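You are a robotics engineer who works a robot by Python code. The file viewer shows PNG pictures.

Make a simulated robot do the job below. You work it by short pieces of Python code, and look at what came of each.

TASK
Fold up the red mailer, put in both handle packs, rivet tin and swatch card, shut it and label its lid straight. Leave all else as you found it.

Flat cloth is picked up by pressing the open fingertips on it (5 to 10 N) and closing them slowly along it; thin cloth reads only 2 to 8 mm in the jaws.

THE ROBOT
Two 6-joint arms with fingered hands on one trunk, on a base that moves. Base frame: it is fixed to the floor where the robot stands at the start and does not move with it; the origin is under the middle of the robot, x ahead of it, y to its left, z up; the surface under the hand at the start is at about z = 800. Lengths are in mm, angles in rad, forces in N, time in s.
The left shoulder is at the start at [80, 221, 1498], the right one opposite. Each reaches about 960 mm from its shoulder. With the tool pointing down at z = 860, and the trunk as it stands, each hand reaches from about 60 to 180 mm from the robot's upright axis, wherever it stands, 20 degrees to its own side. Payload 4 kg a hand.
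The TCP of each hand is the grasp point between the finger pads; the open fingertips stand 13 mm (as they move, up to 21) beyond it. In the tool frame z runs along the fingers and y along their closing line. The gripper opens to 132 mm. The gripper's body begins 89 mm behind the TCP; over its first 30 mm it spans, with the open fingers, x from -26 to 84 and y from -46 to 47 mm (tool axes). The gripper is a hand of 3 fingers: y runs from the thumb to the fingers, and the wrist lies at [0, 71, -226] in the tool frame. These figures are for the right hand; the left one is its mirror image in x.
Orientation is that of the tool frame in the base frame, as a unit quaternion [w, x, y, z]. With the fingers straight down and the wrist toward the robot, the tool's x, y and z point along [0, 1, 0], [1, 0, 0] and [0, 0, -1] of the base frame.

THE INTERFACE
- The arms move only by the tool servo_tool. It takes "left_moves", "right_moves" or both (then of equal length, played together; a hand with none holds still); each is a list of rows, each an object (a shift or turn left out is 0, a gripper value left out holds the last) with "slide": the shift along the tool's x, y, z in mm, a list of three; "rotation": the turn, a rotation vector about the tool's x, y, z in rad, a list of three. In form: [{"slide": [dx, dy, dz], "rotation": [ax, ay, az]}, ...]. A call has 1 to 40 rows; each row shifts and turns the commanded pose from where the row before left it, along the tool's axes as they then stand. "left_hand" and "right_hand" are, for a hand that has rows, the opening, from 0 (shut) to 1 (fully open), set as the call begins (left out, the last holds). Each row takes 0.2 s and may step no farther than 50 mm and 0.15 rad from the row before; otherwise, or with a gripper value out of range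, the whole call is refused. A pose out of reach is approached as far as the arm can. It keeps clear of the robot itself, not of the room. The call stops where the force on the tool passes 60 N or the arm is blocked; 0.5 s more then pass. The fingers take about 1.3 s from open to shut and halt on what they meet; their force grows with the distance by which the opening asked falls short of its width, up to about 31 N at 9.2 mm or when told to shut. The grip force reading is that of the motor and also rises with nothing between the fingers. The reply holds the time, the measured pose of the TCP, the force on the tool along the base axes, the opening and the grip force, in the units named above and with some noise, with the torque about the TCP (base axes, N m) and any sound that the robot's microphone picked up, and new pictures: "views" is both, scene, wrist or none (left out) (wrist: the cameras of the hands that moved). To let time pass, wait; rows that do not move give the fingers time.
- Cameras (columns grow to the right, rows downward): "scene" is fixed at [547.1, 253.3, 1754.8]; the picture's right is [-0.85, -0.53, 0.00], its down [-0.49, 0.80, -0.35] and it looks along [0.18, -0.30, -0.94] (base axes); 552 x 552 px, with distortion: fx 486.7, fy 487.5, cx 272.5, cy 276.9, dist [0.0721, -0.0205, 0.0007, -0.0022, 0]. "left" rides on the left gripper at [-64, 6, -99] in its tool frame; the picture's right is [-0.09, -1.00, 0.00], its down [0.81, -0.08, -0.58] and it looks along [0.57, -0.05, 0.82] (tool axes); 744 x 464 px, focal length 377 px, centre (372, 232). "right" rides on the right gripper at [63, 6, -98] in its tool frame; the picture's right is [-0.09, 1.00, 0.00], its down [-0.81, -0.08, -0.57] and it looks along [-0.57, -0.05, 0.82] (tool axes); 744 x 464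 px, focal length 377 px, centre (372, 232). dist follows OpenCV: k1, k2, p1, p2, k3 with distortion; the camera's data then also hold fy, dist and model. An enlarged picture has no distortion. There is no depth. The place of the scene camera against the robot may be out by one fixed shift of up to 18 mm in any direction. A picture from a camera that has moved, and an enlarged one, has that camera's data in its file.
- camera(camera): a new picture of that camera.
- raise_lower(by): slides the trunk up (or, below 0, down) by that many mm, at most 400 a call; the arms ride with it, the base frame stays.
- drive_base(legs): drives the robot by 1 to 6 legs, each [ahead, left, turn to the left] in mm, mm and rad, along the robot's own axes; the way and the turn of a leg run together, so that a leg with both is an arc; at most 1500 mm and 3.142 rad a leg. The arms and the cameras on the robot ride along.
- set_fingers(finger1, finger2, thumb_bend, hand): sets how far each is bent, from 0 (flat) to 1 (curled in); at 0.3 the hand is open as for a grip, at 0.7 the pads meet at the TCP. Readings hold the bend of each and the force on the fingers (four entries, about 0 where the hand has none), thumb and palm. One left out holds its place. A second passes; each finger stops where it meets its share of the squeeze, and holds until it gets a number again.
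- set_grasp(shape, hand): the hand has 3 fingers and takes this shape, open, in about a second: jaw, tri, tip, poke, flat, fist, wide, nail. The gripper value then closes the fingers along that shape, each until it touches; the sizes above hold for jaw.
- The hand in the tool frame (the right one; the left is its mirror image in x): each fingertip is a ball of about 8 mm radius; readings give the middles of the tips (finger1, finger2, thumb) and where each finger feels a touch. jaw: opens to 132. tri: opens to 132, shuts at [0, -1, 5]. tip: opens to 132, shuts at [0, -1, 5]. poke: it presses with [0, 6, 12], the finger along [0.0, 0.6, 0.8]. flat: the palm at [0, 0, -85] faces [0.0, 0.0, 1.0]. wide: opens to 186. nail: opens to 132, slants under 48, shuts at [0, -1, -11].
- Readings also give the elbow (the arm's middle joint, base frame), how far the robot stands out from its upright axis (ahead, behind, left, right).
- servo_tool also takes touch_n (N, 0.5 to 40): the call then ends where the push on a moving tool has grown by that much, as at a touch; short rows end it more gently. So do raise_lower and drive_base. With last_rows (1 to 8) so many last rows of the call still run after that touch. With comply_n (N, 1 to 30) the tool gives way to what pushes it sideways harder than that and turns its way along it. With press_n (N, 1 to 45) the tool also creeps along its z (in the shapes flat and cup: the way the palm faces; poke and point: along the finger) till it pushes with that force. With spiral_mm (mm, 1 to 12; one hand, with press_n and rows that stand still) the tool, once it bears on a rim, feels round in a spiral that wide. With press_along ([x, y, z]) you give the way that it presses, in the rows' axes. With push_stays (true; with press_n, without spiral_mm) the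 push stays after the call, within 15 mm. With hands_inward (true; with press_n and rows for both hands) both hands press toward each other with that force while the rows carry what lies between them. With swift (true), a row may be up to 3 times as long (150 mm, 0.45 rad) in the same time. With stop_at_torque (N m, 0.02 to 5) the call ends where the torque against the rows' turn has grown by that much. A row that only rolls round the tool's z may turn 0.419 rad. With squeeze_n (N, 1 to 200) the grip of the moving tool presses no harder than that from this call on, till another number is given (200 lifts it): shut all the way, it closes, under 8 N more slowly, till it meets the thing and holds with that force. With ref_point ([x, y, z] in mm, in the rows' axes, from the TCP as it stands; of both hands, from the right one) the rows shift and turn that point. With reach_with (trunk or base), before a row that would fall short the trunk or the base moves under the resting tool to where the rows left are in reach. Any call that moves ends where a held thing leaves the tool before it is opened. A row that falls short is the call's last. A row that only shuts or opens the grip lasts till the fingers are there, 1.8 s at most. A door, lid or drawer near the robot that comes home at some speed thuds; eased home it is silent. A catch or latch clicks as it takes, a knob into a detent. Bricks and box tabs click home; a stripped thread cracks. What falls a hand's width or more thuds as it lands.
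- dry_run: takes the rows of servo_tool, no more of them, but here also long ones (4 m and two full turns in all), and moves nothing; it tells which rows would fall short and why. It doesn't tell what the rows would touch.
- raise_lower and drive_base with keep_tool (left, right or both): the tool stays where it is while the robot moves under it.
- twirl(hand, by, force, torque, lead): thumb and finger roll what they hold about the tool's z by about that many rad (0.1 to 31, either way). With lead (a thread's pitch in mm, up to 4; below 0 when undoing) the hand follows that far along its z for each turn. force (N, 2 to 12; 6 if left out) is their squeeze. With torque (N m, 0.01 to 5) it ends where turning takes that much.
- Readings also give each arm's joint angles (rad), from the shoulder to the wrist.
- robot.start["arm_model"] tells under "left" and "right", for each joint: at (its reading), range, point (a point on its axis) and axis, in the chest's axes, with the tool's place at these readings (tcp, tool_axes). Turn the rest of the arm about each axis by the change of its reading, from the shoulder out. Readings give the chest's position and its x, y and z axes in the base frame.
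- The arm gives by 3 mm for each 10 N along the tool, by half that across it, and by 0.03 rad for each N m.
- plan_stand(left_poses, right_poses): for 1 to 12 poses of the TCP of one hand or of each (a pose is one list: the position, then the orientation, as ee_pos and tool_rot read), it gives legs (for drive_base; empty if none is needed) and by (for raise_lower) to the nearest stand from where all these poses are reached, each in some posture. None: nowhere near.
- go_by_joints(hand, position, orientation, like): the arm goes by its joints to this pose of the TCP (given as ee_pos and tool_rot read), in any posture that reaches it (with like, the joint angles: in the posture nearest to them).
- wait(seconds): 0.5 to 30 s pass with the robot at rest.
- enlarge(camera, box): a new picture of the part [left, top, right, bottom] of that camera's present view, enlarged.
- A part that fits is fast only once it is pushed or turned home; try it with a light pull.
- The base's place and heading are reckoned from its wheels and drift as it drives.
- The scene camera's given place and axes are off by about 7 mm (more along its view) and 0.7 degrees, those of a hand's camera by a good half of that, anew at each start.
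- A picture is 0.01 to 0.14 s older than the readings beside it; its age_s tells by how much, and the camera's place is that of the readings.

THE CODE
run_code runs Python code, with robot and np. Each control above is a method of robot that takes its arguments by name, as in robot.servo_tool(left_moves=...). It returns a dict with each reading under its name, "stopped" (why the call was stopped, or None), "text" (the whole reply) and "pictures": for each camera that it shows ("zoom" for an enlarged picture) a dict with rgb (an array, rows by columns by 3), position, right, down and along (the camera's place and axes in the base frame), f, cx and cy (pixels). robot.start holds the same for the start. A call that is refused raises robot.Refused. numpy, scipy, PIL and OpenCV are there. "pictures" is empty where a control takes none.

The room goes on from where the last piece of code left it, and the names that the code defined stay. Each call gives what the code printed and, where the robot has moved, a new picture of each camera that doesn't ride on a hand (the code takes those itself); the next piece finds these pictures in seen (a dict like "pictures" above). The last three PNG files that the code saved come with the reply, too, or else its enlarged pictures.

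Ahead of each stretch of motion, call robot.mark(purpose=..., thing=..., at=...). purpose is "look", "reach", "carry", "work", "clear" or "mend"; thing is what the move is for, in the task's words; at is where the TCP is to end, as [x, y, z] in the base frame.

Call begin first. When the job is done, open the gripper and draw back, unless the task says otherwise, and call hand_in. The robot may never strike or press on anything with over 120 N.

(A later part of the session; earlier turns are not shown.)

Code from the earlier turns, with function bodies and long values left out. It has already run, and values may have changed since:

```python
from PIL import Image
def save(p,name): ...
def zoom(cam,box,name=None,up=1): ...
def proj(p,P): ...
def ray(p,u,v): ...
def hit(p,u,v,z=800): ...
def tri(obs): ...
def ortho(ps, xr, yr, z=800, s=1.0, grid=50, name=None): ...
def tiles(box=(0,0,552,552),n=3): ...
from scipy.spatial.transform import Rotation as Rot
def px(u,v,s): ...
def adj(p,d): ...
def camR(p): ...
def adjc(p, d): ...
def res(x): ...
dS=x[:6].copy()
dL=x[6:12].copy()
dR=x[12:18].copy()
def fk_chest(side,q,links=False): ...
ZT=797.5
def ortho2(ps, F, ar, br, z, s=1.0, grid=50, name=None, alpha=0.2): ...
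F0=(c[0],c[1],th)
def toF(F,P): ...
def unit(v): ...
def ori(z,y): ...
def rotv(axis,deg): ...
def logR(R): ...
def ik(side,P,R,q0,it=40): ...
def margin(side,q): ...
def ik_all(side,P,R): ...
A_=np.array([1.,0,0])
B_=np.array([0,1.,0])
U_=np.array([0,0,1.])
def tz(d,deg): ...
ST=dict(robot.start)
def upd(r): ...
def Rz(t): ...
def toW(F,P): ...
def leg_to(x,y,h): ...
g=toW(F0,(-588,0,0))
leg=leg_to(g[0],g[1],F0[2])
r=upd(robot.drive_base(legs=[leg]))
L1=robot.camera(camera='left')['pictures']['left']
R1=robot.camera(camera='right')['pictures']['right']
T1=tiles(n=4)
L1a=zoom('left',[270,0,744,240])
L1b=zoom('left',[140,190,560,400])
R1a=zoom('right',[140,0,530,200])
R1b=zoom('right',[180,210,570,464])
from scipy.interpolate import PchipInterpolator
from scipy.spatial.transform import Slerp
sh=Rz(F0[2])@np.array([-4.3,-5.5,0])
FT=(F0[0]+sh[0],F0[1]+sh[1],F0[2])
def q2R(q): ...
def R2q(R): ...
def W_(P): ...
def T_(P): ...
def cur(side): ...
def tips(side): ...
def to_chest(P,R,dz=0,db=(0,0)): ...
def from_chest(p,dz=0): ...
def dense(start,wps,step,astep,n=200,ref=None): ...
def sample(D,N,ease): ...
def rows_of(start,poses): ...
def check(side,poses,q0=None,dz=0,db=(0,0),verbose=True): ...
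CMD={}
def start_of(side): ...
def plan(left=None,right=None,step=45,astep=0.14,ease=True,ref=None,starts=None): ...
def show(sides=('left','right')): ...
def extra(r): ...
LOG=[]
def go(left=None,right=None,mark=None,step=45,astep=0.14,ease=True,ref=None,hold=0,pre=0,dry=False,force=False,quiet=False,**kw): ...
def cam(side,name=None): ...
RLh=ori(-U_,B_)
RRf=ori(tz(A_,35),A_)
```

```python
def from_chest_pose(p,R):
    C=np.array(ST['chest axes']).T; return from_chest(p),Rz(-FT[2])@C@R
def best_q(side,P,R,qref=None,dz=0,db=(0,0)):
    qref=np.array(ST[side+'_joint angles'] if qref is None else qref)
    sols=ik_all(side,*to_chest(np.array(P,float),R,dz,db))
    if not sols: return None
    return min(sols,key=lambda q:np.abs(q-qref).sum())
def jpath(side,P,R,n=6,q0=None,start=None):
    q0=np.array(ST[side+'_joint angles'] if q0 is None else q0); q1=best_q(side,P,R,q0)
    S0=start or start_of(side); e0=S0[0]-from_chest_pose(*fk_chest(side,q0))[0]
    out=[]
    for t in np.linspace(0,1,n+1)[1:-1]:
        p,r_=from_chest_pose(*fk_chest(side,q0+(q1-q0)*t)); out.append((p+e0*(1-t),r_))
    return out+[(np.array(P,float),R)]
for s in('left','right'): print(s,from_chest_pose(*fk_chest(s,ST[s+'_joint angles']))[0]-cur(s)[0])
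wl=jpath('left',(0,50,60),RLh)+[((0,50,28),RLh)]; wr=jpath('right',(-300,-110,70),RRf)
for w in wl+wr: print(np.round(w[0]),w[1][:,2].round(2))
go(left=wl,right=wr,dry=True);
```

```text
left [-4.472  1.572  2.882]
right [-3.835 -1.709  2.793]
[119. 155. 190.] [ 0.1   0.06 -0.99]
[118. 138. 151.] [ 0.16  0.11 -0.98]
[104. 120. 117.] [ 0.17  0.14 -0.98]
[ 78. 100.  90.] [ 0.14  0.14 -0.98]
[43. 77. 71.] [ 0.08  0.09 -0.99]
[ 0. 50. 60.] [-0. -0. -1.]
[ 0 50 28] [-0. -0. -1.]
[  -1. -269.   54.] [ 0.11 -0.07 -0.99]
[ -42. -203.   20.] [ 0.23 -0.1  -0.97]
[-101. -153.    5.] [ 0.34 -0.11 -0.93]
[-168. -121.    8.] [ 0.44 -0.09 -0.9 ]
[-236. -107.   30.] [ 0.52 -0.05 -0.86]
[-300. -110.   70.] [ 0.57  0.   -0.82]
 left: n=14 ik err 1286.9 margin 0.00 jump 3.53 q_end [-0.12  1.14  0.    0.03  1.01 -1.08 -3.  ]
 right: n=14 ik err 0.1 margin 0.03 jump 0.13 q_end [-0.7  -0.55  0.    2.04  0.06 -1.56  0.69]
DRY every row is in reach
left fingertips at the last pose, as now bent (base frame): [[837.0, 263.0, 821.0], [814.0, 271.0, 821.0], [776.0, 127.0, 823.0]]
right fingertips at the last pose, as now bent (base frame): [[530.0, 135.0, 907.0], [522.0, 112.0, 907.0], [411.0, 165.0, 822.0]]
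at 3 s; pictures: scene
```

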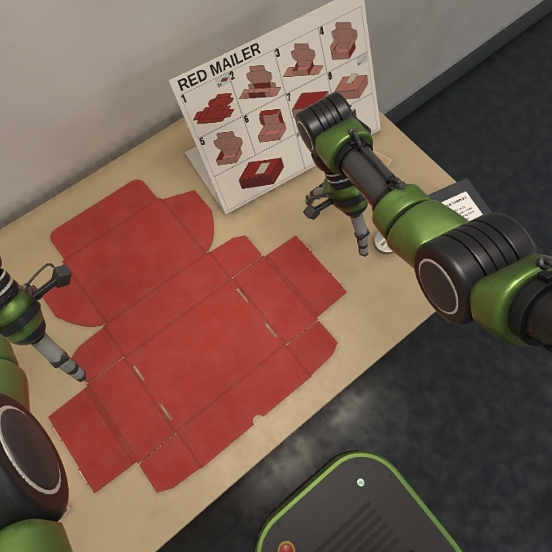

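```python
def go(left=None,right=None,mark=None,step=45,astep=0.14,ease=True,ref=None,hold=0,pre=0,dry=False,force=False,quiet=False,**kw):
    pl=plan(left,right,step,astep,ease,ref); args={}
    for s,(st,poses) in pl.items():
        if dry: check(s,poses)
        args[s+'_moves']=[{'slide':[0,0,0]}]*pre+rows_of(st,poses)+[{'slide':[0,0,0]}]*hold
    t=robot.dry_run(**args)['text']; ok=t.startswith('every row is in reach')
    if dry or (not ok and not force):
        print('DRY' if dry else 'NOT MOVED', [l[:500] for l in t.split('\n') if 'fingertips at' not in l])
        if not dry: raise RuntimeError('unreachable')
        return pl
    if mark:
        s=mark[2] if len(mark)>2 else list(pl)[-1]
        robot.mark(purpose=mark[0],thing=mark[1],at=[round(float(v),1) for v in W_(pl[s][1][-1][0])])
    r=upd(robot.servo_tool(**args,**kw)); LOG.append(r['text'])
    for s in pl:
        tgt=pl[s][1][-1]; P,R=cur(s)
        if r['stopped'] or any(k in kw for k in('press_n','comply_n','reach_with')): CMD.pop(s,None)
        else: CMD[s]=tgt
        if not quiet: print(f'  {s} err',(P-tgt[0]).round(1),np.degrees(logR(R@tgt[1].T)).round(1))
    extra(r)
    if not quiet: show(list(pl))
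    return r
def mk(purpose,thing,P): robot.mark(purpose=purpose,thing=thing,at=[round(float(v),1) for v in W_(P)])
wr=[((5,-315,92),ori(tz(A_,13),A_)),((-120,-200,85),ori(tz(A_,30),A_)),((-300,-110,70),RRf)]
go(left=wl,right=wr,dry=True)
mk('reach','red mailer',(-300,-110,70))
r=upd(robot.set_grasp(shape='poke',hand='right')); print(r['right_fingertips'],r['right_bend'])
go(left=wl,right=wr,mark=('reach','red mailer','left'),left_hand=0.7)
print(ST['chest position'],ST['left_joint angles'])
Lp=cam('left','a.png');Rp=cam('right','b.png')
```

```text
left: n=14 ik err 1286.9 margin 0.00 jump 3.53 q_end [-0.12  1.14  0.    0.03  1.01 -1.08 -3.  ]
 right: n=14 ik err 3.4 margin 0.00 jump 0.25 q_end [-0.7  -0.55  0.    2.04  0.06 -1.56  0.69]
DRY ['right hand would fall short: row 1, 2, 3, 4, 5, 6, 7, 8, 9, 10, 11, 12, 13, 14 (row 1: joint 5 at its end (1 is at the shoulder); short by 5.0 mm and 0.035 rad; another posture of the arm reaches the last pose; with reach_with the robot looks for a place from which the rows are in reach)']
[[11.7, 14.1, -20.5], [-12.1, 14.1, -21.6], [0.7, 25.7, -14.0]] [0.74, 0.74, 0.73]
NOT MOVED ['right hand would fall short: row 1, 2, 3, 4, 5, 6, 7, 8, 9, 10, 11, 12, 13, 14 (row 1: joint 5 at its end (1 is at the shoulder); short by 5.0 mm and 0.035 rad; another posture of the arm reaches the last pose; with reach_with the robot looks for a place from which the rows are in reach)']
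Traceback (most recent call last):
  File "code17", line 29, in <module>
    go(left=wl,right=wr,mark=('reach','red mailer','left'),left_hand=0.7)
    ~~^^^^^^^^^^^^^^^^^^^^^^^^^^^^^^^^^^^^^^^^^^^^^^^^^^^^^^^^^^^^^^^^^^^
  File "code17", line 10, in go
    if not dry: raise RuntimeError('unreachable')
                ^^^^^^^^^^^^^^^^^^^^^^^^^^^^^^^^^
RuntimeError: unreachable
at 4 s; pictures: scene
```

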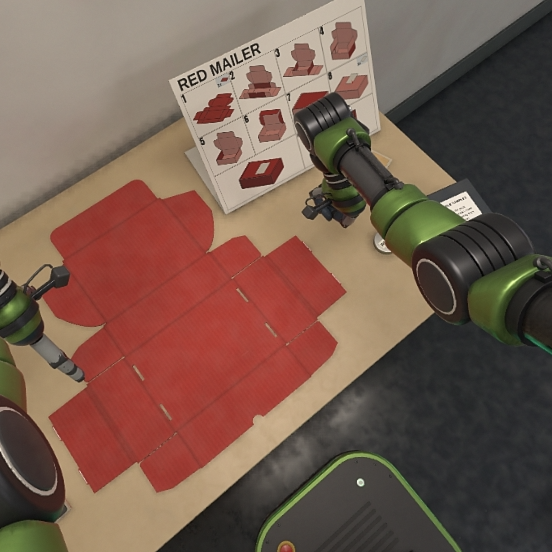

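```python
r=upd(robot.wait(seconds=0.5)); print(r['right_fingertips'],r['right_bend'],r['right_finger forces'],r['right_shape'],r['right_joint angles'])
Rp=cam('right','a.png'); zoom('scene',[280,150,390,260],'b.png',1.5)
```

```text
[[11.8, 13.5, -20.9], [-12.2, 12.5, -21.6], [0.7, 25.7, -14.0]] [0.75, 0.75, 0.75] [0.0, 0.0, 0.1, 0.0, 0.0, 0.1] poke [0.202, 0.735, 0.0, 0.606, -0.143, -2.025, -0.22]
at 5 s; pictures: scene, a.png, b.png
```

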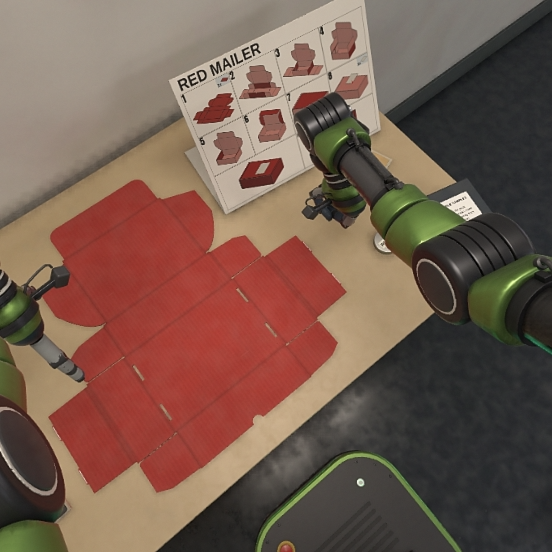

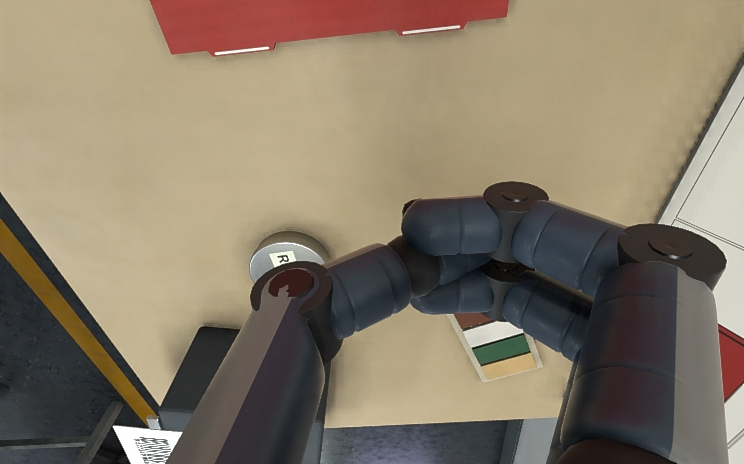

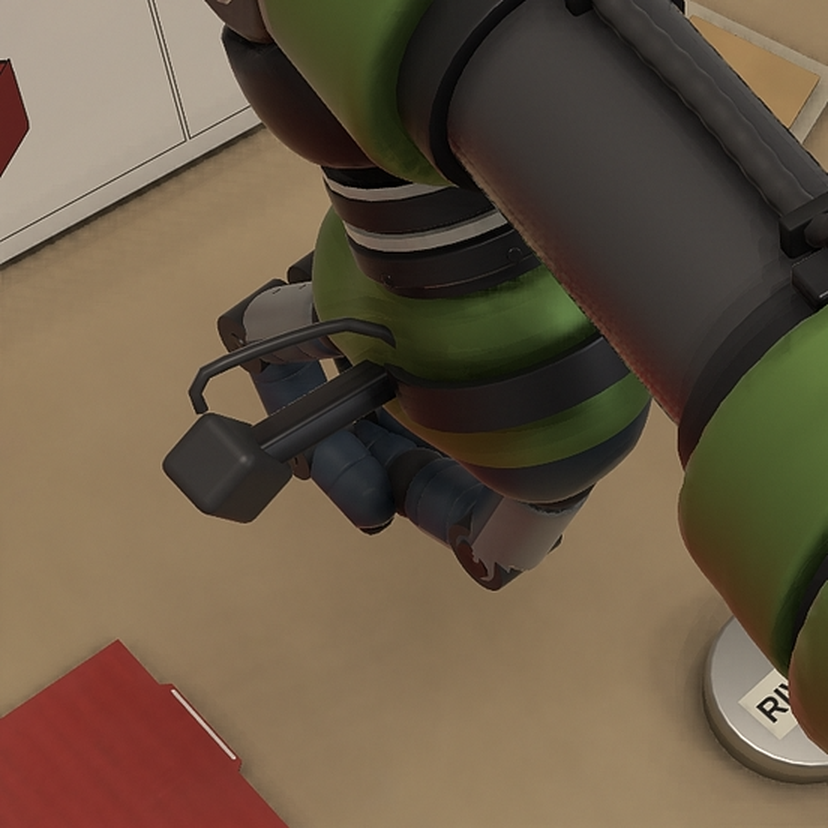

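```python
wr=[((25,-315,80),ori(tz(A_,16),A_)),((-110,-200,65),ori(tz(A_,32),A_)),((-300,-110,55),RRf)]
go(left=wl,right=wr,mark=('reach','red mailer','left'),left_hand=0.7,right_hand=0.0)
print(ST['chest position'],ST['left_joint angles'],ST['right_fingertips'],ST['right_bend'],ST['left_fingertips'],ST['left_bend'])
Lp=cam('left','a.png');Rp=cam('right','b.png')
```

```text
left err [-5.2 -0.4  1.3] [ 0.2 -0.4 -0. ]
  right err [-0.8  1.9  0.8] [ 0.1  0.2 -0.1]
 >> None ["left joints allow a turn about the tool's z of: [0.873, -1.047]", "right joints allow a turn about the tool's z of: [1.745, -4.189]"]
left: P[-5.2 49.6 29.3] z[ 0.01  0.   -1.  ] y[0. 1. 0.] F[-0.6  0.7  0.1] w91.5 gf0.1 ff[0.1, 0.1, 0.1, 0.0, 0.0, 0.0] tips[[6.7, 103.2, 24.7], [-17.2, 103.8, 24.8], [-4.9, -5.0, 25.4]]
right: P[-300.8 -108.1   55.8] z[ 0.57  0.   -0.82] y[ 0.82 -0.    0.57] F[ 0.2 -0.7 -0.7] w0.0 gf0.0 ff[0.0, 0.0, 0.0, 0.0, 0.0, 0.0] tips[[-301.6, -96.3, 80.7], [-302.9, -120.3, 80.6], [-287.7, -107.5, 82.0]]
[239.4, 342.5, 1498.8] [-0.197, 0.394, 0.0, 0.951, 0.716, -1.265, 1.574] [[11.8, 13.5, -20.9], [-12.2, 12.5, -21.6], [0.7, 25.7, -14.0]] [0.75, 0.75, 0.76] [[-11.9, 53.6, 4.9], [12.0, 54.2, 4.6], [-0.3, -54.6, 3.7]] [0.42, 0.42, 0.42]
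at 9 s; pictures: scene, a.png, b.png
```

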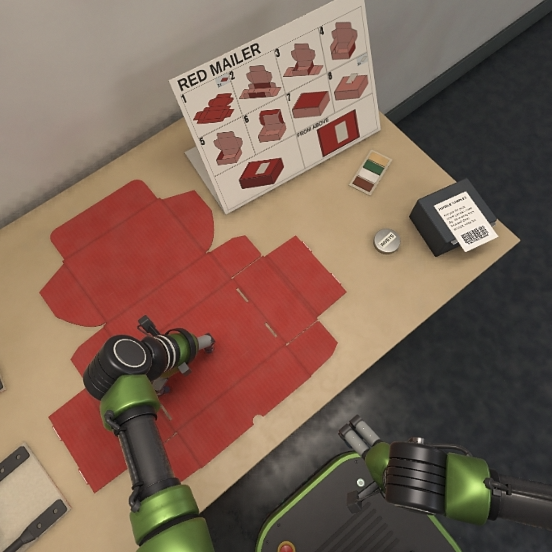

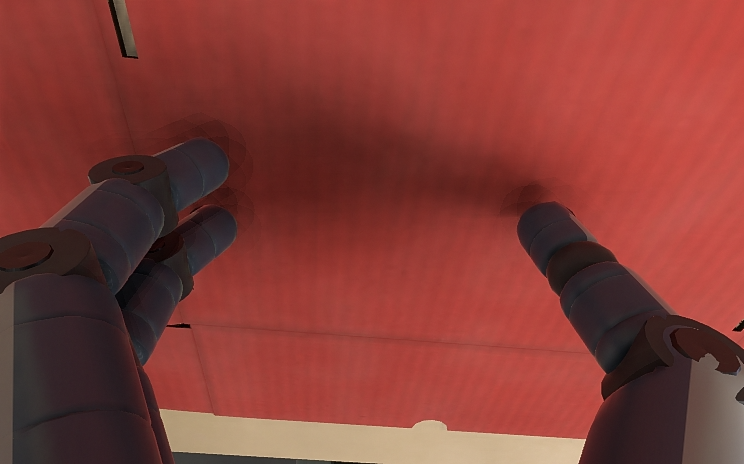

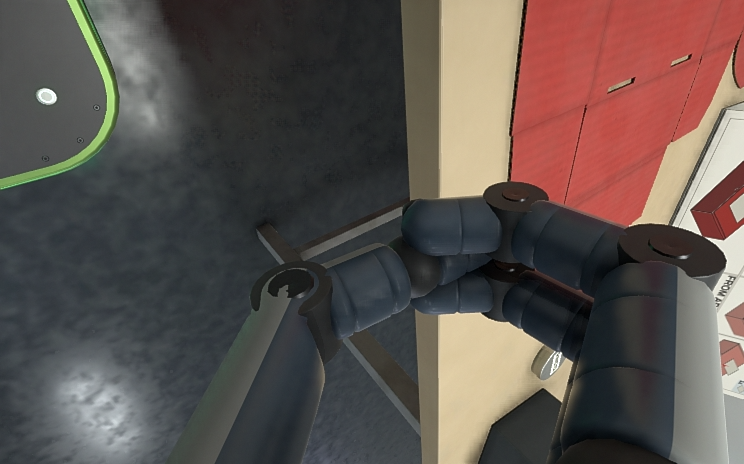

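```python
CMD.clear()
def still(side,n,mark=None,first=None,**kw):
    rows=[{'slide':[0,0,0]} for _ in range(n)]
    if first is not None: rows=[{'slide':[float(v) for v in first]}]+rows
    if mark: mk(mark[0],mark[1],cur(side)[0])
    r=upd(robot.servo_tool(**{side+'_moves':rows},**kw)); LOG.append(r['text'])
    if 'press_n' in kw or r['stopped'] or first is not None: CMD.pop(side,None)
    extra(r); show([side]); return r
def extra(r):
    ls=[l for l in r['text'].split('\n') if not l.startswith(('left_','right_','time_s','trunk travel','robot x','stands out','chest ','left joints allow','right joints allow')) or 'touch' in l]
    if r.get('stopped') or ls: print(' >>',r.get('stopped'),ls)
mk('work','red mailer',(-5,50,14))
r=still('left',4,first=(0,0,9),press_n=6,push_stays=True); print(r['text'])
```

```text
>> None ['left_touch: [[-12.6, 57.1, 14.2], [10.6, 57.7, 13.3], [-0.2, -61.3, 12.4]]']
left: P[-3.6 50.1 18.5] z[-0.    0.01 -1.  ] y[-0.    1.    0.01] F[-1.6 -1.8  7.7] w93.2 gf0.1 ff[3.7, 3.5, 0.1, 0.0, 0.5, 0.1] tips[[8.2, 103.7, 14.0], [-15.7, 104.3, 14.3], [-3.2, -4.5, 14.4]]
time_s: 10.6
left_ee_pos: [800.3, 194.7, 816.0]
left_tool_rot: [-0.001, 0.169, 0.986, 0.004]
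left_ft_force: [-2.1, -1.2, 7.7]
left_mean force: [-1.74, 0.48, 6.7]
left_still pressing with: 6
left_torque: [0.35, -0.11, 0.09]
left_grip_width: 93.2
left_grip_force: 0.1
left_shape: jaw
left_bend: [0.42, 0.42, 0.42]
left_finger forces: [3.7, 3.5, 0.1, 0.0, 0.5, 0.1]
left_fingertips: [[-11.9, 53.6, 4.9], [12.0, 54.2, 4.6], [-0.3, -54.6, 3.7]]
left_touch: [[-12.6, 57.1, 14.2], [10.6, 57.7, 13.3], [-0.2, -61.3, 12.4]]
left_joint angles: [-0.197, 0.422, 0.0, 0.874, 0.724, -1.23, 1.55]
left_elbow: [549.9, 426.2, 1170.8]
right_ee_pos: [466.9, 145.1, 853.3]
right_tool_rot: [0.246, 0.78, 0.548, 0.173]
right_ft_force: [-0.4, 0.1, -0.7]
right_mean force: [0.02, -0.1, -0.05]
right_torque: [-0.01, -0.01, 0.03]
right_grip_width: 0.0
right_grip_force: 0.1
right_shape: poke
right_bend: [0.75, 0.75, 0.76]
right_finger forces: [0.1, 0.0, 0.1, 0.0, 0.0, 0.1]
right_fingertips: [[11.8, 13.5, -20.9], [-12.2, 12.5, -21.6], [0.7, 25.7, -14.0]]
right_joint angles: [-0.707, -0.546, 0.0, 1.993, 0.059, -1.513, 0.698]
right_elbow: [86.1, 54.7, 1157.9]
left joints allow a turn about the tool's z of: [0.698, -1.047]
trunk travel left (down, up): [-751.0, 89.0]
robot x, y, heading: [240.9, 342.0, -0.347]
stands out: [668.0, 290.0, 304.0, 403.0]
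chest position: [239.8, 341.8, 1497.7]
chest axes: [[0.9402, -0.3406, -0.0006], [0.3406, 0.9402, 0.0006], [0.0003, -0.0008, 1.0]]
at 11 s; pictures: scene
```

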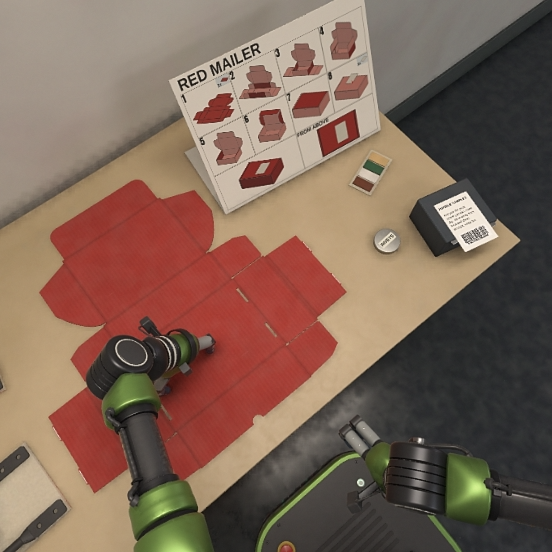

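```python
ZT=800.8; CMD.clear()
P,R=cur('left')
go(left=[(P+[-110,0,0],R)],step=22,mark=('work','red mailer'),press_n=7,push_stays=True)
T2=tiles((0,170,400,552),3)
ortho2([adj(t,dS+[0,0,3.3,0,0,0]) for t in T2],FT,(-340,380),(-400,400),ZT+1.5,s=1.2,name='a.png')
Lp=cam('left','b.png');Rp=cam('right','c.png')
```

```text
left err [1.3 0.6 0.1] [-0.1 -0.5 -0.2]
 >> None ['left_touch: [[-10.5, 55.0, 14.0], [12.6, 54.5, 14.2], [1.7, -58.6, 13.5]]']
left: P[-112.3   50.7   15.3] z[ 0.01  0.   -1.  ] y[0. 1. 0.] F[ 3.2 -0.8  8.2] w86.4 gf1.5 ff[3.0, 3.1, 0.0, 0.0, 1.6, 0.0] tips[[-100.7, 102.6, 11.2], [-124.2, 102.7, 10.5], [-112.5, -2.6, 11.2]]
at 12 s; pictures: scene, a.png, b.png, c.png
```

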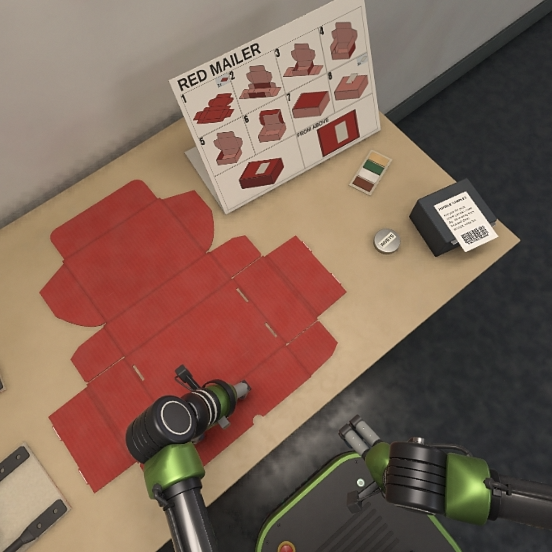

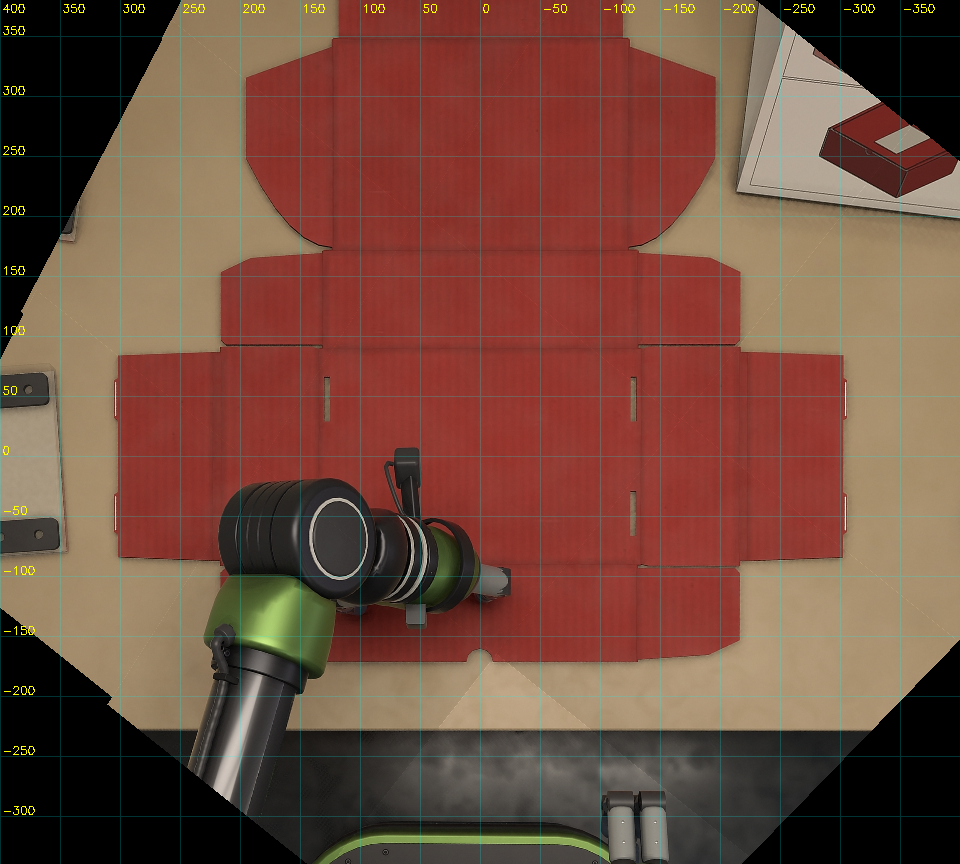

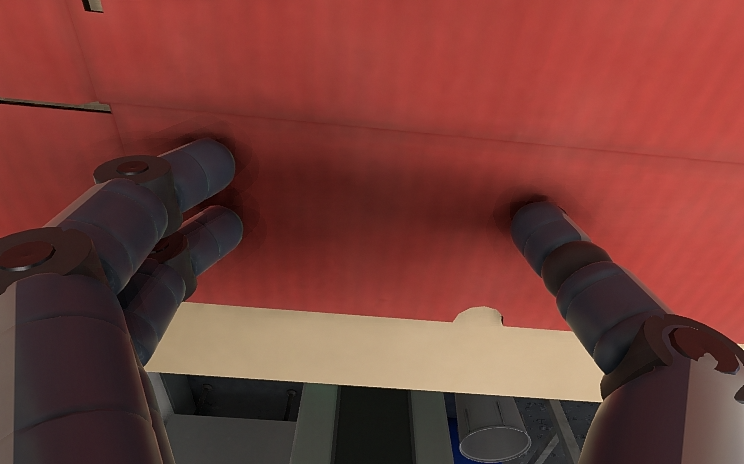

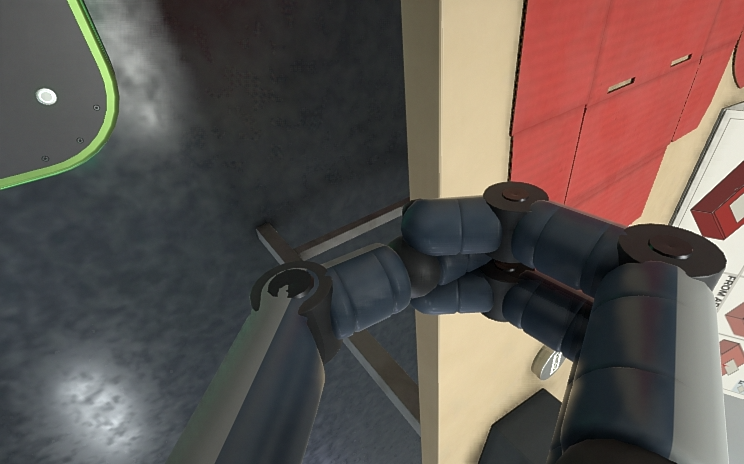

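```python
P,R=cur('left')
go(left=[(P+[0,0,13],R)],mark=('mend','red mailer'),quiet=True)
mk('reach','red mailer',(0,50,28))
r=upd(robot.drive_base(legs=[[112,0,0.005]])); CMD.clear(); extra(r); print(r['robot x, y, heading'])
r=upd(robot.set_grasp(shape='nail',hand='right')); show(); print(ST['right_fingertips'],ST['right_bend'])
Lp=cam('left','a.png');Rp=cam('right','b.png')
```

```text
[343.1, 304.2, -0.341]
left: P[-3.9 51.9 24.8] z[-0. -0. -1.] y[-0.  1. -0.] F[-0.5  0.9  0.1] w91.5 gf0.1 ff[0.0, 0.0, 0.0, 0.0, 0.1, 0.1] tips[[8.0, 106.3, 19.5], [-16.3, 106.2, 20.0], [-3.4, -3.6, 20.6]]
right: P[-189.8 -107.7   51.3] z[ 0.57  0.   -0.82] y[0.82 0.   0.57] F[ 0.8 -0.6 -0.1] w129.7 gf0.1 ff[0.0, 0.0, 0.0, 0.1, 0.1, 0.0] tips[[-128.0, -95.8, 87.2], [-127.3, -119.1, 86.9], [-243.5, -107.5, 6.2]]
[[11.8, 71.3, 5.7], [-11.5, 71.6, 6.3], [0.3, -69.8, 6.5]] [0.32, 0.32, 0.31]
at 16 s; pictures: scene, a.png, b.png
```

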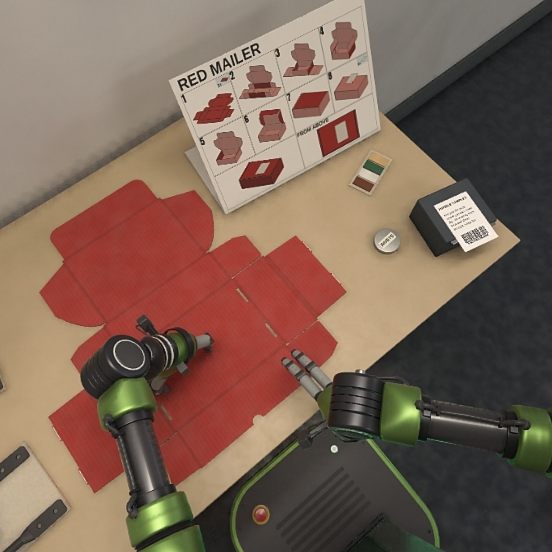

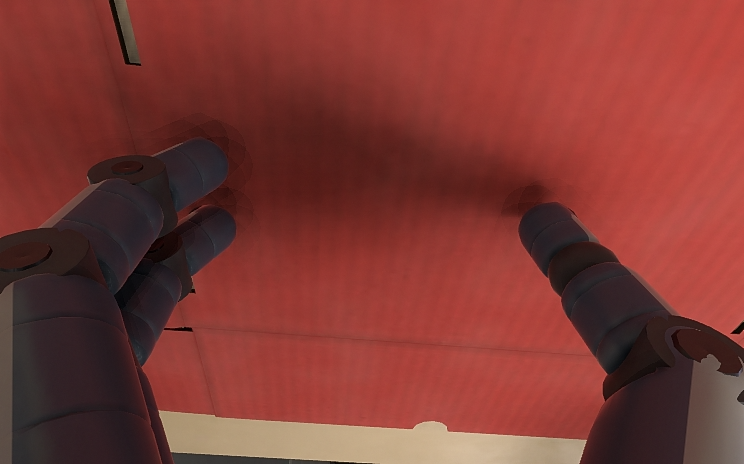

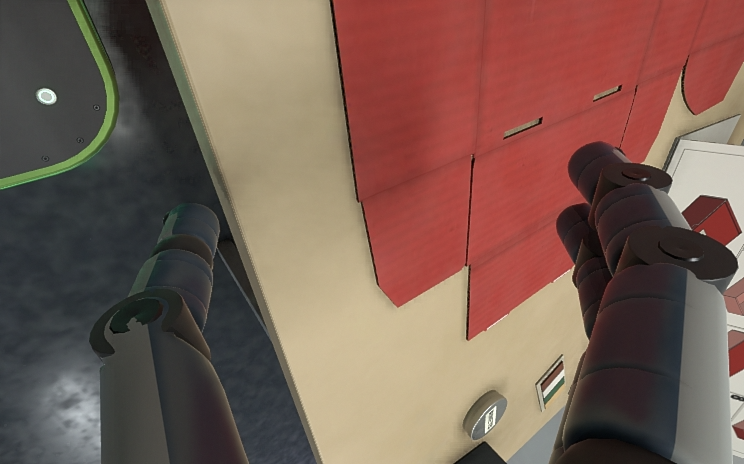

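```python
mk('work','red mailer',(-4,52,15))
still('left',3,first=(0,0,8),press_n=7,push_stays=True)
RR1=ori(tz(A_,15),A_)
go(right=[((-185,-104,56),ori(tz(A_,27),A_)),((-172,-100,32),RR1)],step=12,astep=0.07,right_hand=0.25,mark=('reach','red mailer front wall'))
print(ST['right_fingertips'],ST['right_bend'],ST['right_joint angles'])
Rp=cam('right','a.png'); zoom('right',[230,130,590,354],'b.png',1.4)
ortho2([Rp],FT,(-250,100),(-320,-20),ZT+1.5,s=2.5,name='c.png',grid=25)
```

```text
>> None ['left_touch: [[-12.2, 57.8, 13.8], [11.1, 58.3, 13.9], [-0.8, -61.2, 13.1]]']
left: P[-3.1 50.9 16. ] z[-0.    0.01 -1.  ] y[-0.    1.    0.01] F[-1.1 -0.2  8.2] w91.6 gf0.0 ff[2.7, 4.5, 0.1, 0.1, 1.2, 0.1] tips[[8.8, 105.3, 11.0], [-15.9, 105.4, 11.5], [-2.6, -4.6, 11.5]]
  right err [ 0.6  0.6 -0.4] [-0.2  0.   0.2]
 >> None ['left_touch: [[-10.2, 56.8, 14.2], [12.2, 57.3, 14.5], [0.2, -60.6, 12.4]]']
right: P[-171.4  -99.4   31.6] z[ 0.26 -0.   -0.97] y[0.97 0.   0.26] F[-0.5  0.6 -0.2] w29.1 gf0.1 ff[0.0, 0.0, 0.1, 0.0, 0.0, 0.0] tips[[-154.4, -87.2, 49.3], [-154.4, -111.1, 49.9], [-193.6, -99.4, 41.2]]
[[12.1, 21.1, -12.7], [-11.8, 21.1, -13.3], [0.0, -18.9, -15.0]] [0.68, 0.68, 0.48] [-0.482, -0.312, 0.0, 1.817, 0.206, -1.89, 0.508]
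at 20 s; pictures: scene, a.png, b.png, c.png
```

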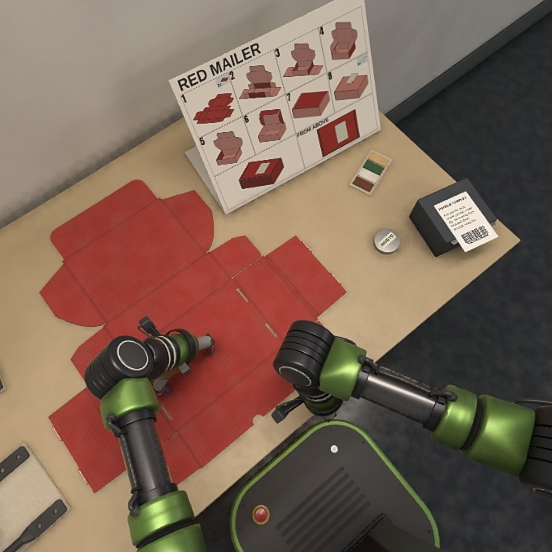

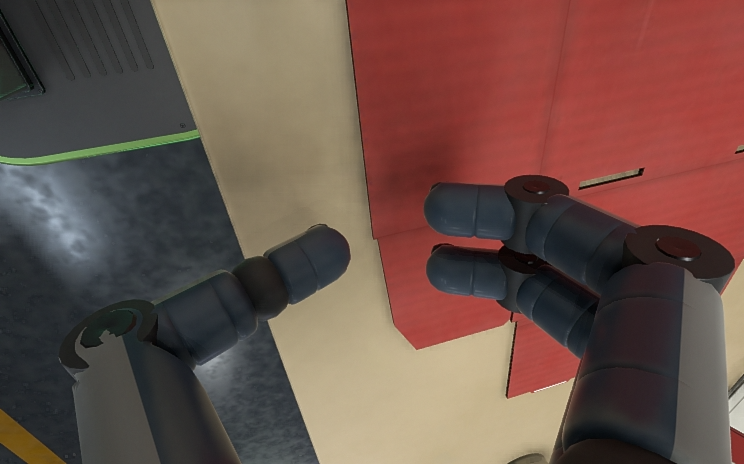

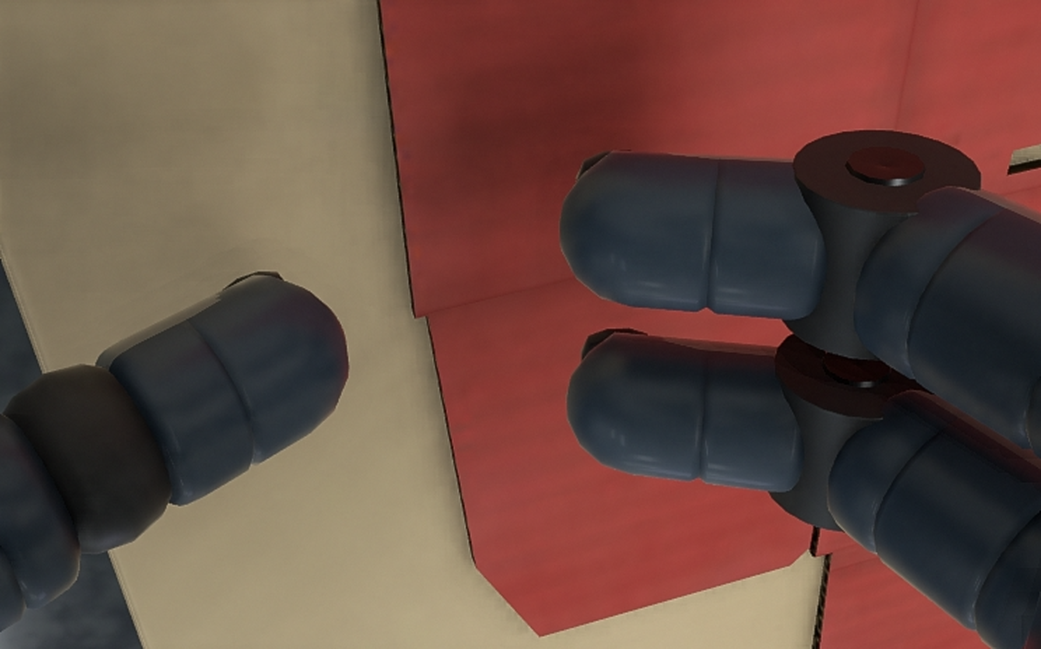

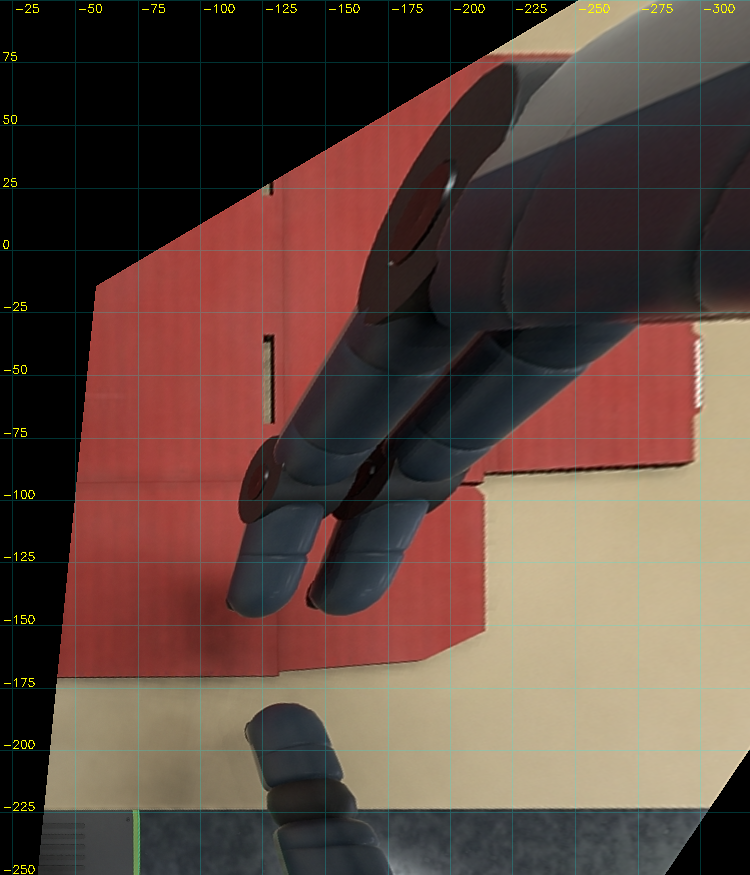

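```python
RR1=ori(tz(A_,10),A_)
go(right=[((-166,-100,3),RR1)],step=12,mark=('reach','red mailer front wall'),quiet=True)
r=still('right',3,press_n=3); print(r.get('right_mean force'),r.get('right_touch'))
P,R=cur('right')
go(right=[(P+[12,0,0],R)],step=2.5,ease=False,hold=2,press_n=3,mark=('work','red mailer front wall'))
print(ST.get('right_mean force'),ST['right_fingertips'])
Rp=cam('right','a.png'); zoom('right',[250,170,470,307],'b.png',1.4)
```

```text
>> None ['left_touch: [[-11.6, 56.9, 14.5], [11.4, 57.0, 14.8], [-1.5, -59.7, 12.9]]']
 >> None ['left_touch: [[-12.3, 56.9, 13.5], [11.1, 57.2, 14.4], [-0.7, -61.0, 14.2]]', 'right_touch: [-, -, [0.4, -24.8, -0.8]]']
right: P[-166.4 -100.4    2.6] z[ 0.17 -0.   -0.99] y[0.99 0.   0.17] F[-0.7 -1.4  1.9] w32.5 gf0.0 ff[0.0, 0.1, 0.1, 0.0, 2.4, 0.0] tips[[-144.4, -88.7, 18.5], [-144.9, -112.4, 17.0], [-192.4, -100.6, 10.0]]
[-0.28, -0.51, 0.38] [None, None, [0.4, -24.8, -0.8]]
  right err [ 0.3  0.6 -0.5] [ 0.   0.3 -0.1]
 >> None ['left_touch: [[-12.1, 56.4, 14.2], [10.2, 57.0, 14.7], -]', 'right_touch: [-, -, [-0.3, -25.1, -0.3]]']
right: P[-154.1  -99.9    2.1] z[ 0.17  0.   -0.99] y[0.99 0.   0.17] F[-0.7 -0.6  2.4] w32.9 gf0.1 ff[0.0, 0.0, 0.0, 0.0, 2.4, 0.1] tips[[-132.0, -88.2, 17.9], [-132.5, -111.9, 16.4], [-181.2, -99.8, 9.6]]
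[-1.29, 0.33, 2.41] [[11.7, 24.4, -11.9], [-12.0, 23.6, -10.5], [0.1, -25.5, -11.9]]
at 24 s; pictures: scene, a.png, b.png
```

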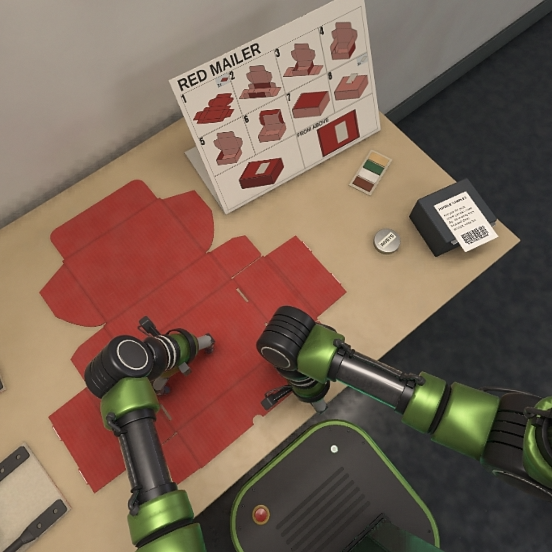

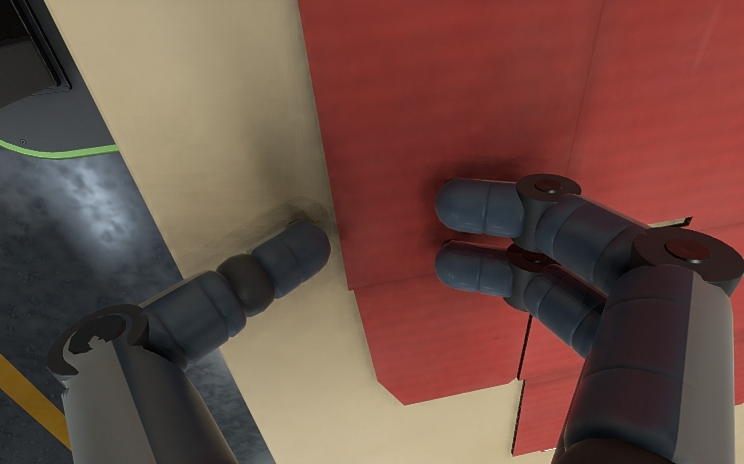

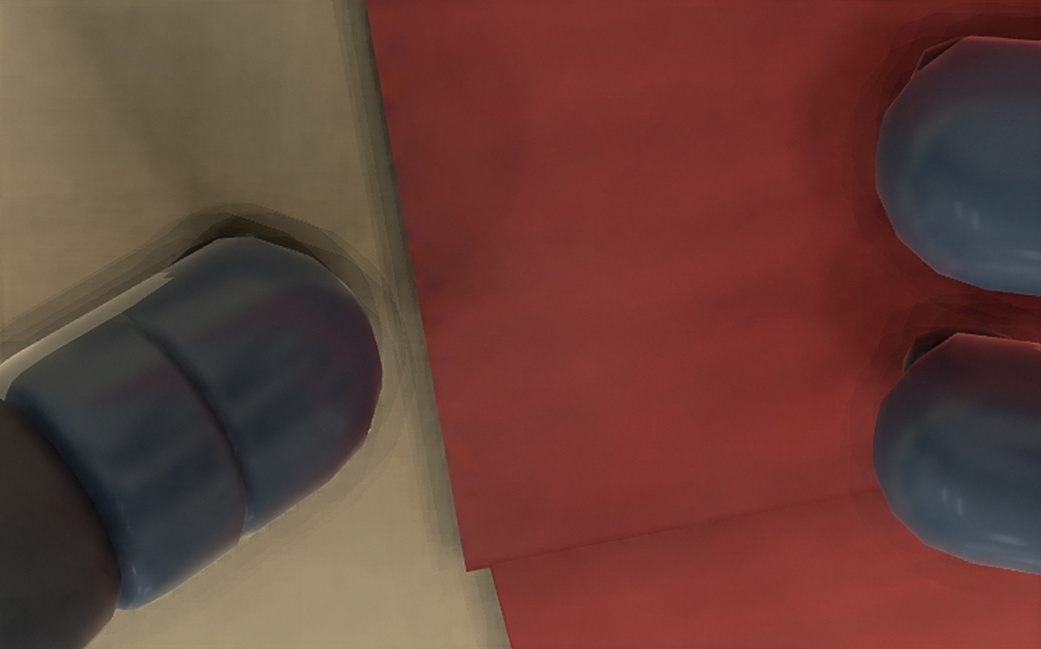

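```python
P,R=cur('right')
r=go(right=[(P+[10,0,0],R)],step=2.5,ease=False,hold=2,press_n=3,mark=('work','red mailer front wall'))
print(ST.get('right_mean force'),ST.get('left_mean force'),ST['right_fingertips']); show(['left'])
Rp=cam('right','a.png'); zoom('right',[250,170,470,307],'b.png',1.4)
```

```text
right err [-0.1 -0.8  0. ] [ 0.  0. -0.]
 >> None ['left_touch: [[-10.6, 56.8, 14.3], -, -]', 'right_touch: [-, -, [0.4, -23.7, -4.0]]']
right: P[-144.1 -100.7    2.1] z[ 0.17  0.   -0.99] y[0.99 0.   0.17] F[-2.2  0.4  4. ] w32.8 gf0.0 ff[0.0, 0.0, 0.0, 0.1, 4.4, 0.0] tips[[-122.0, -89.0, 17.9], [-122.6, -112.7, 16.4], [-171.2, -100.6, 9.6]]
[-2.76, 0.6, 3.11] [-0.08, -1.45, 6.54] [[11.7, 24.4, -11.9], [-12.0, 23.6, -10.5], [0.1, -25.5, -11.9]]
left: P[-2.8 51.3 16.1] z[ 0.    0.01 -1.  ] y[-0.    1.    0.01] F[-0.4 -1.8  6.8] w91.8 gf0.1 ff[7.0, 0.0, 0.1, 0.1, 0.0, 0.0] tips[[8.6, 105.3, 11.0], [-14.7, 106.1, 11.6], [-3.1, -3.2, 12.1]]
at 26 s; pictures: scene, a.png, b.png
```

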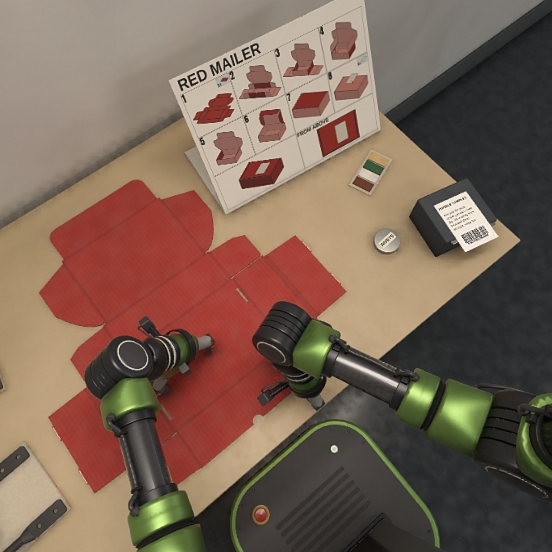

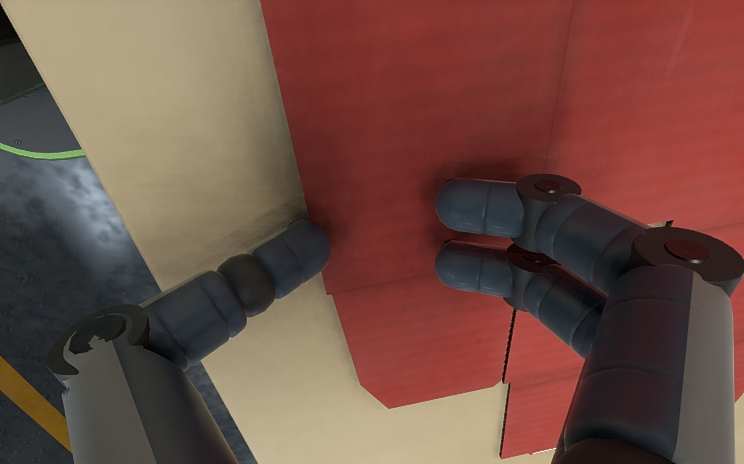

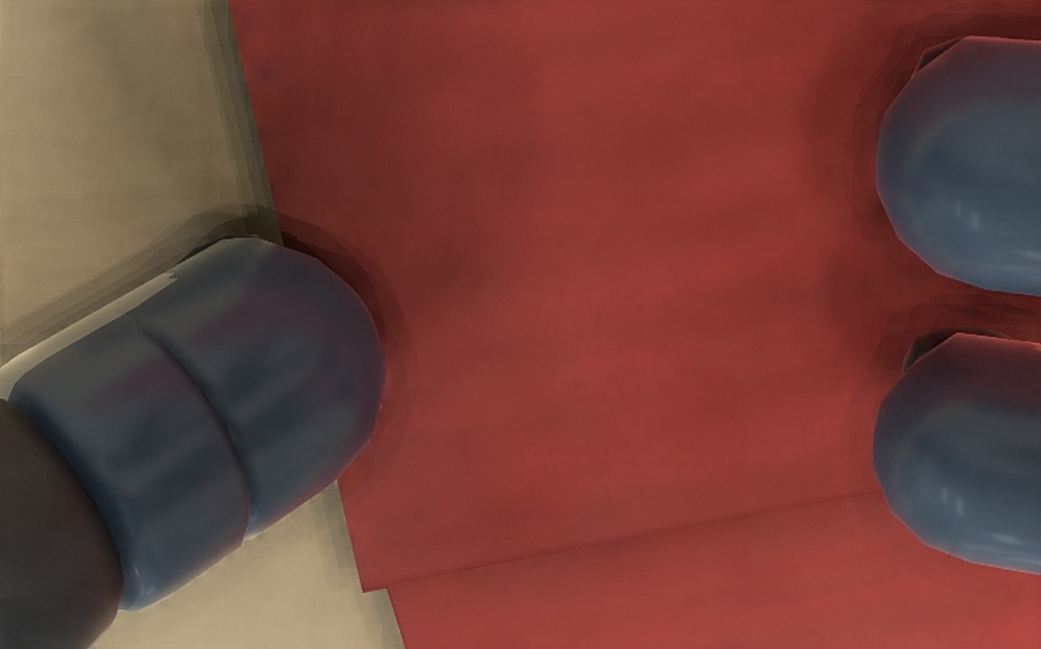

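```python
P,R=cur('right'); P0f=P.copy()
w=[(P+[81*(1-np.cos(t))+0.7*min(1,t/0.05),0,81*np.sin(t)+1*min(1,t/0.05)],R) for t in np.radians([3,7,10,14])]
r=go(right=w,step=5,ease=False,hold=2,mark=('work','red mailer front wall'))
print(ST.get('right_mean force'),ST.get('left_mean force'),ST['right_fingertips']); show(['left'])
Rp=cam('right','a.png'); Lp=cam('left','b.png')
```

```text
right err [0.6 0.1 0.3] [-0.  -0.3 -0. ]
 >> None ['left_touch: [[-10.9, 58.7, 14.9], [11.5, 56.8, 13.9], -]']
right: P[-140.4 -100.6   23. ] z[ 0.17 -0.   -0.99] y[0.99 0.   0.17] F[-0.7  0.2  0. ] w33.5 gf0.1 ff[0.0, 0.0, 0.0, 0.0, 0.0, 0.0] tips[[-118.4, -88.8, 38.9], [-119.0, -112.5, 37.4], [-167.6, -100.5, 30.4]]
[-0.18, 0.23, 0.34] [-0.46, 0.42, 8.05] [[11.7, 24.4, -11.9], [-12.0, 23.6, -10.5], [0.1, -25.5, -11.9]]
left: P[-2.6 50.9 16. ] z[ 0.    0.01 -1.  ] y[-0.    1.    0.01] F[-1.1 -0.2  7.4] w90.8 gf0.0 ff[3.1, 4.1, 0.0, 0.0, 0.1, 0.0] tips[[9.4, 104.5, 11.3], [-14.2, 105.5, 10.9], [-2.9, -3.5, 12.2]]
at 28 s; pictures: scene, a.png, b.png
```

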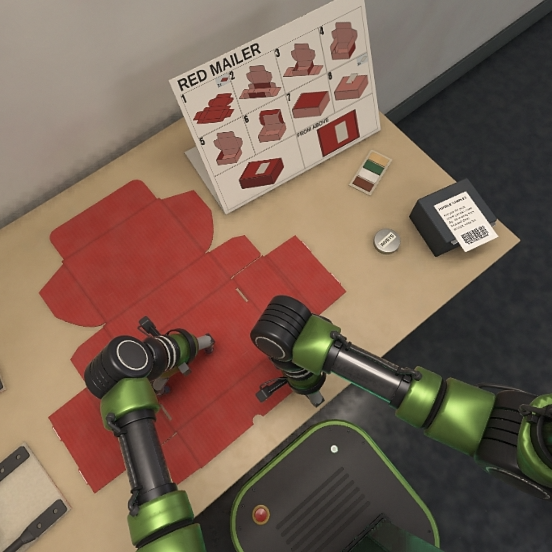

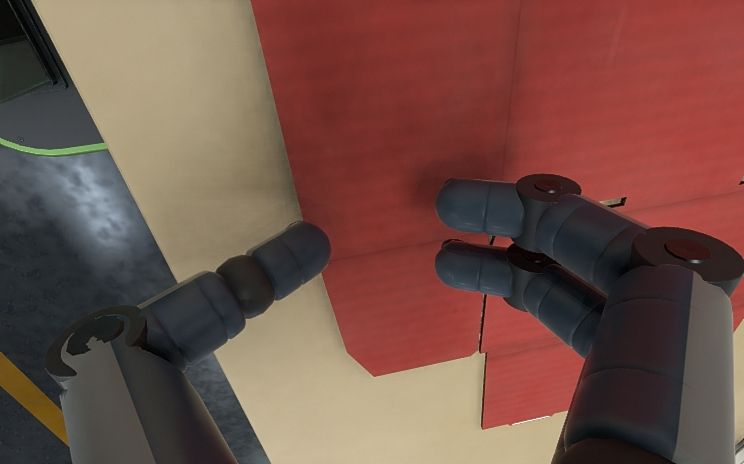

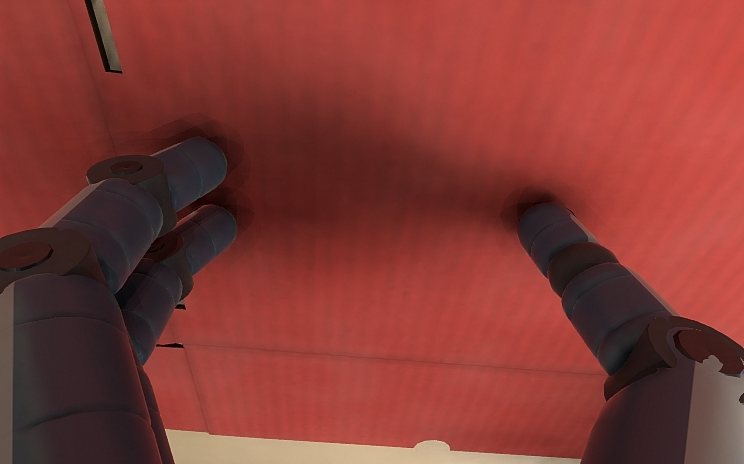

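```python
dS[2]+=3.3
T3=tiles((0,170,400,552),3)
o3=ortho2([adj(t,dS) for t in T3],FT,(-240,440),(-340,340),ZT+1.5,s=1.4,grid=0)
o2=ortho2([adj(t,dS) for t in T2],FT,(-240,440),(-340,340),ZT+1.5,s=1.4,grid=0)
Image.fromarray(np.stack([o2[...,1],o3[...,1],o3[...,1]],-1)).save('a.png')
zoom('right',[440,290,564,440],'b.png',1.4)
```

```text
at 28 s; pictures: a.png, b.png
```

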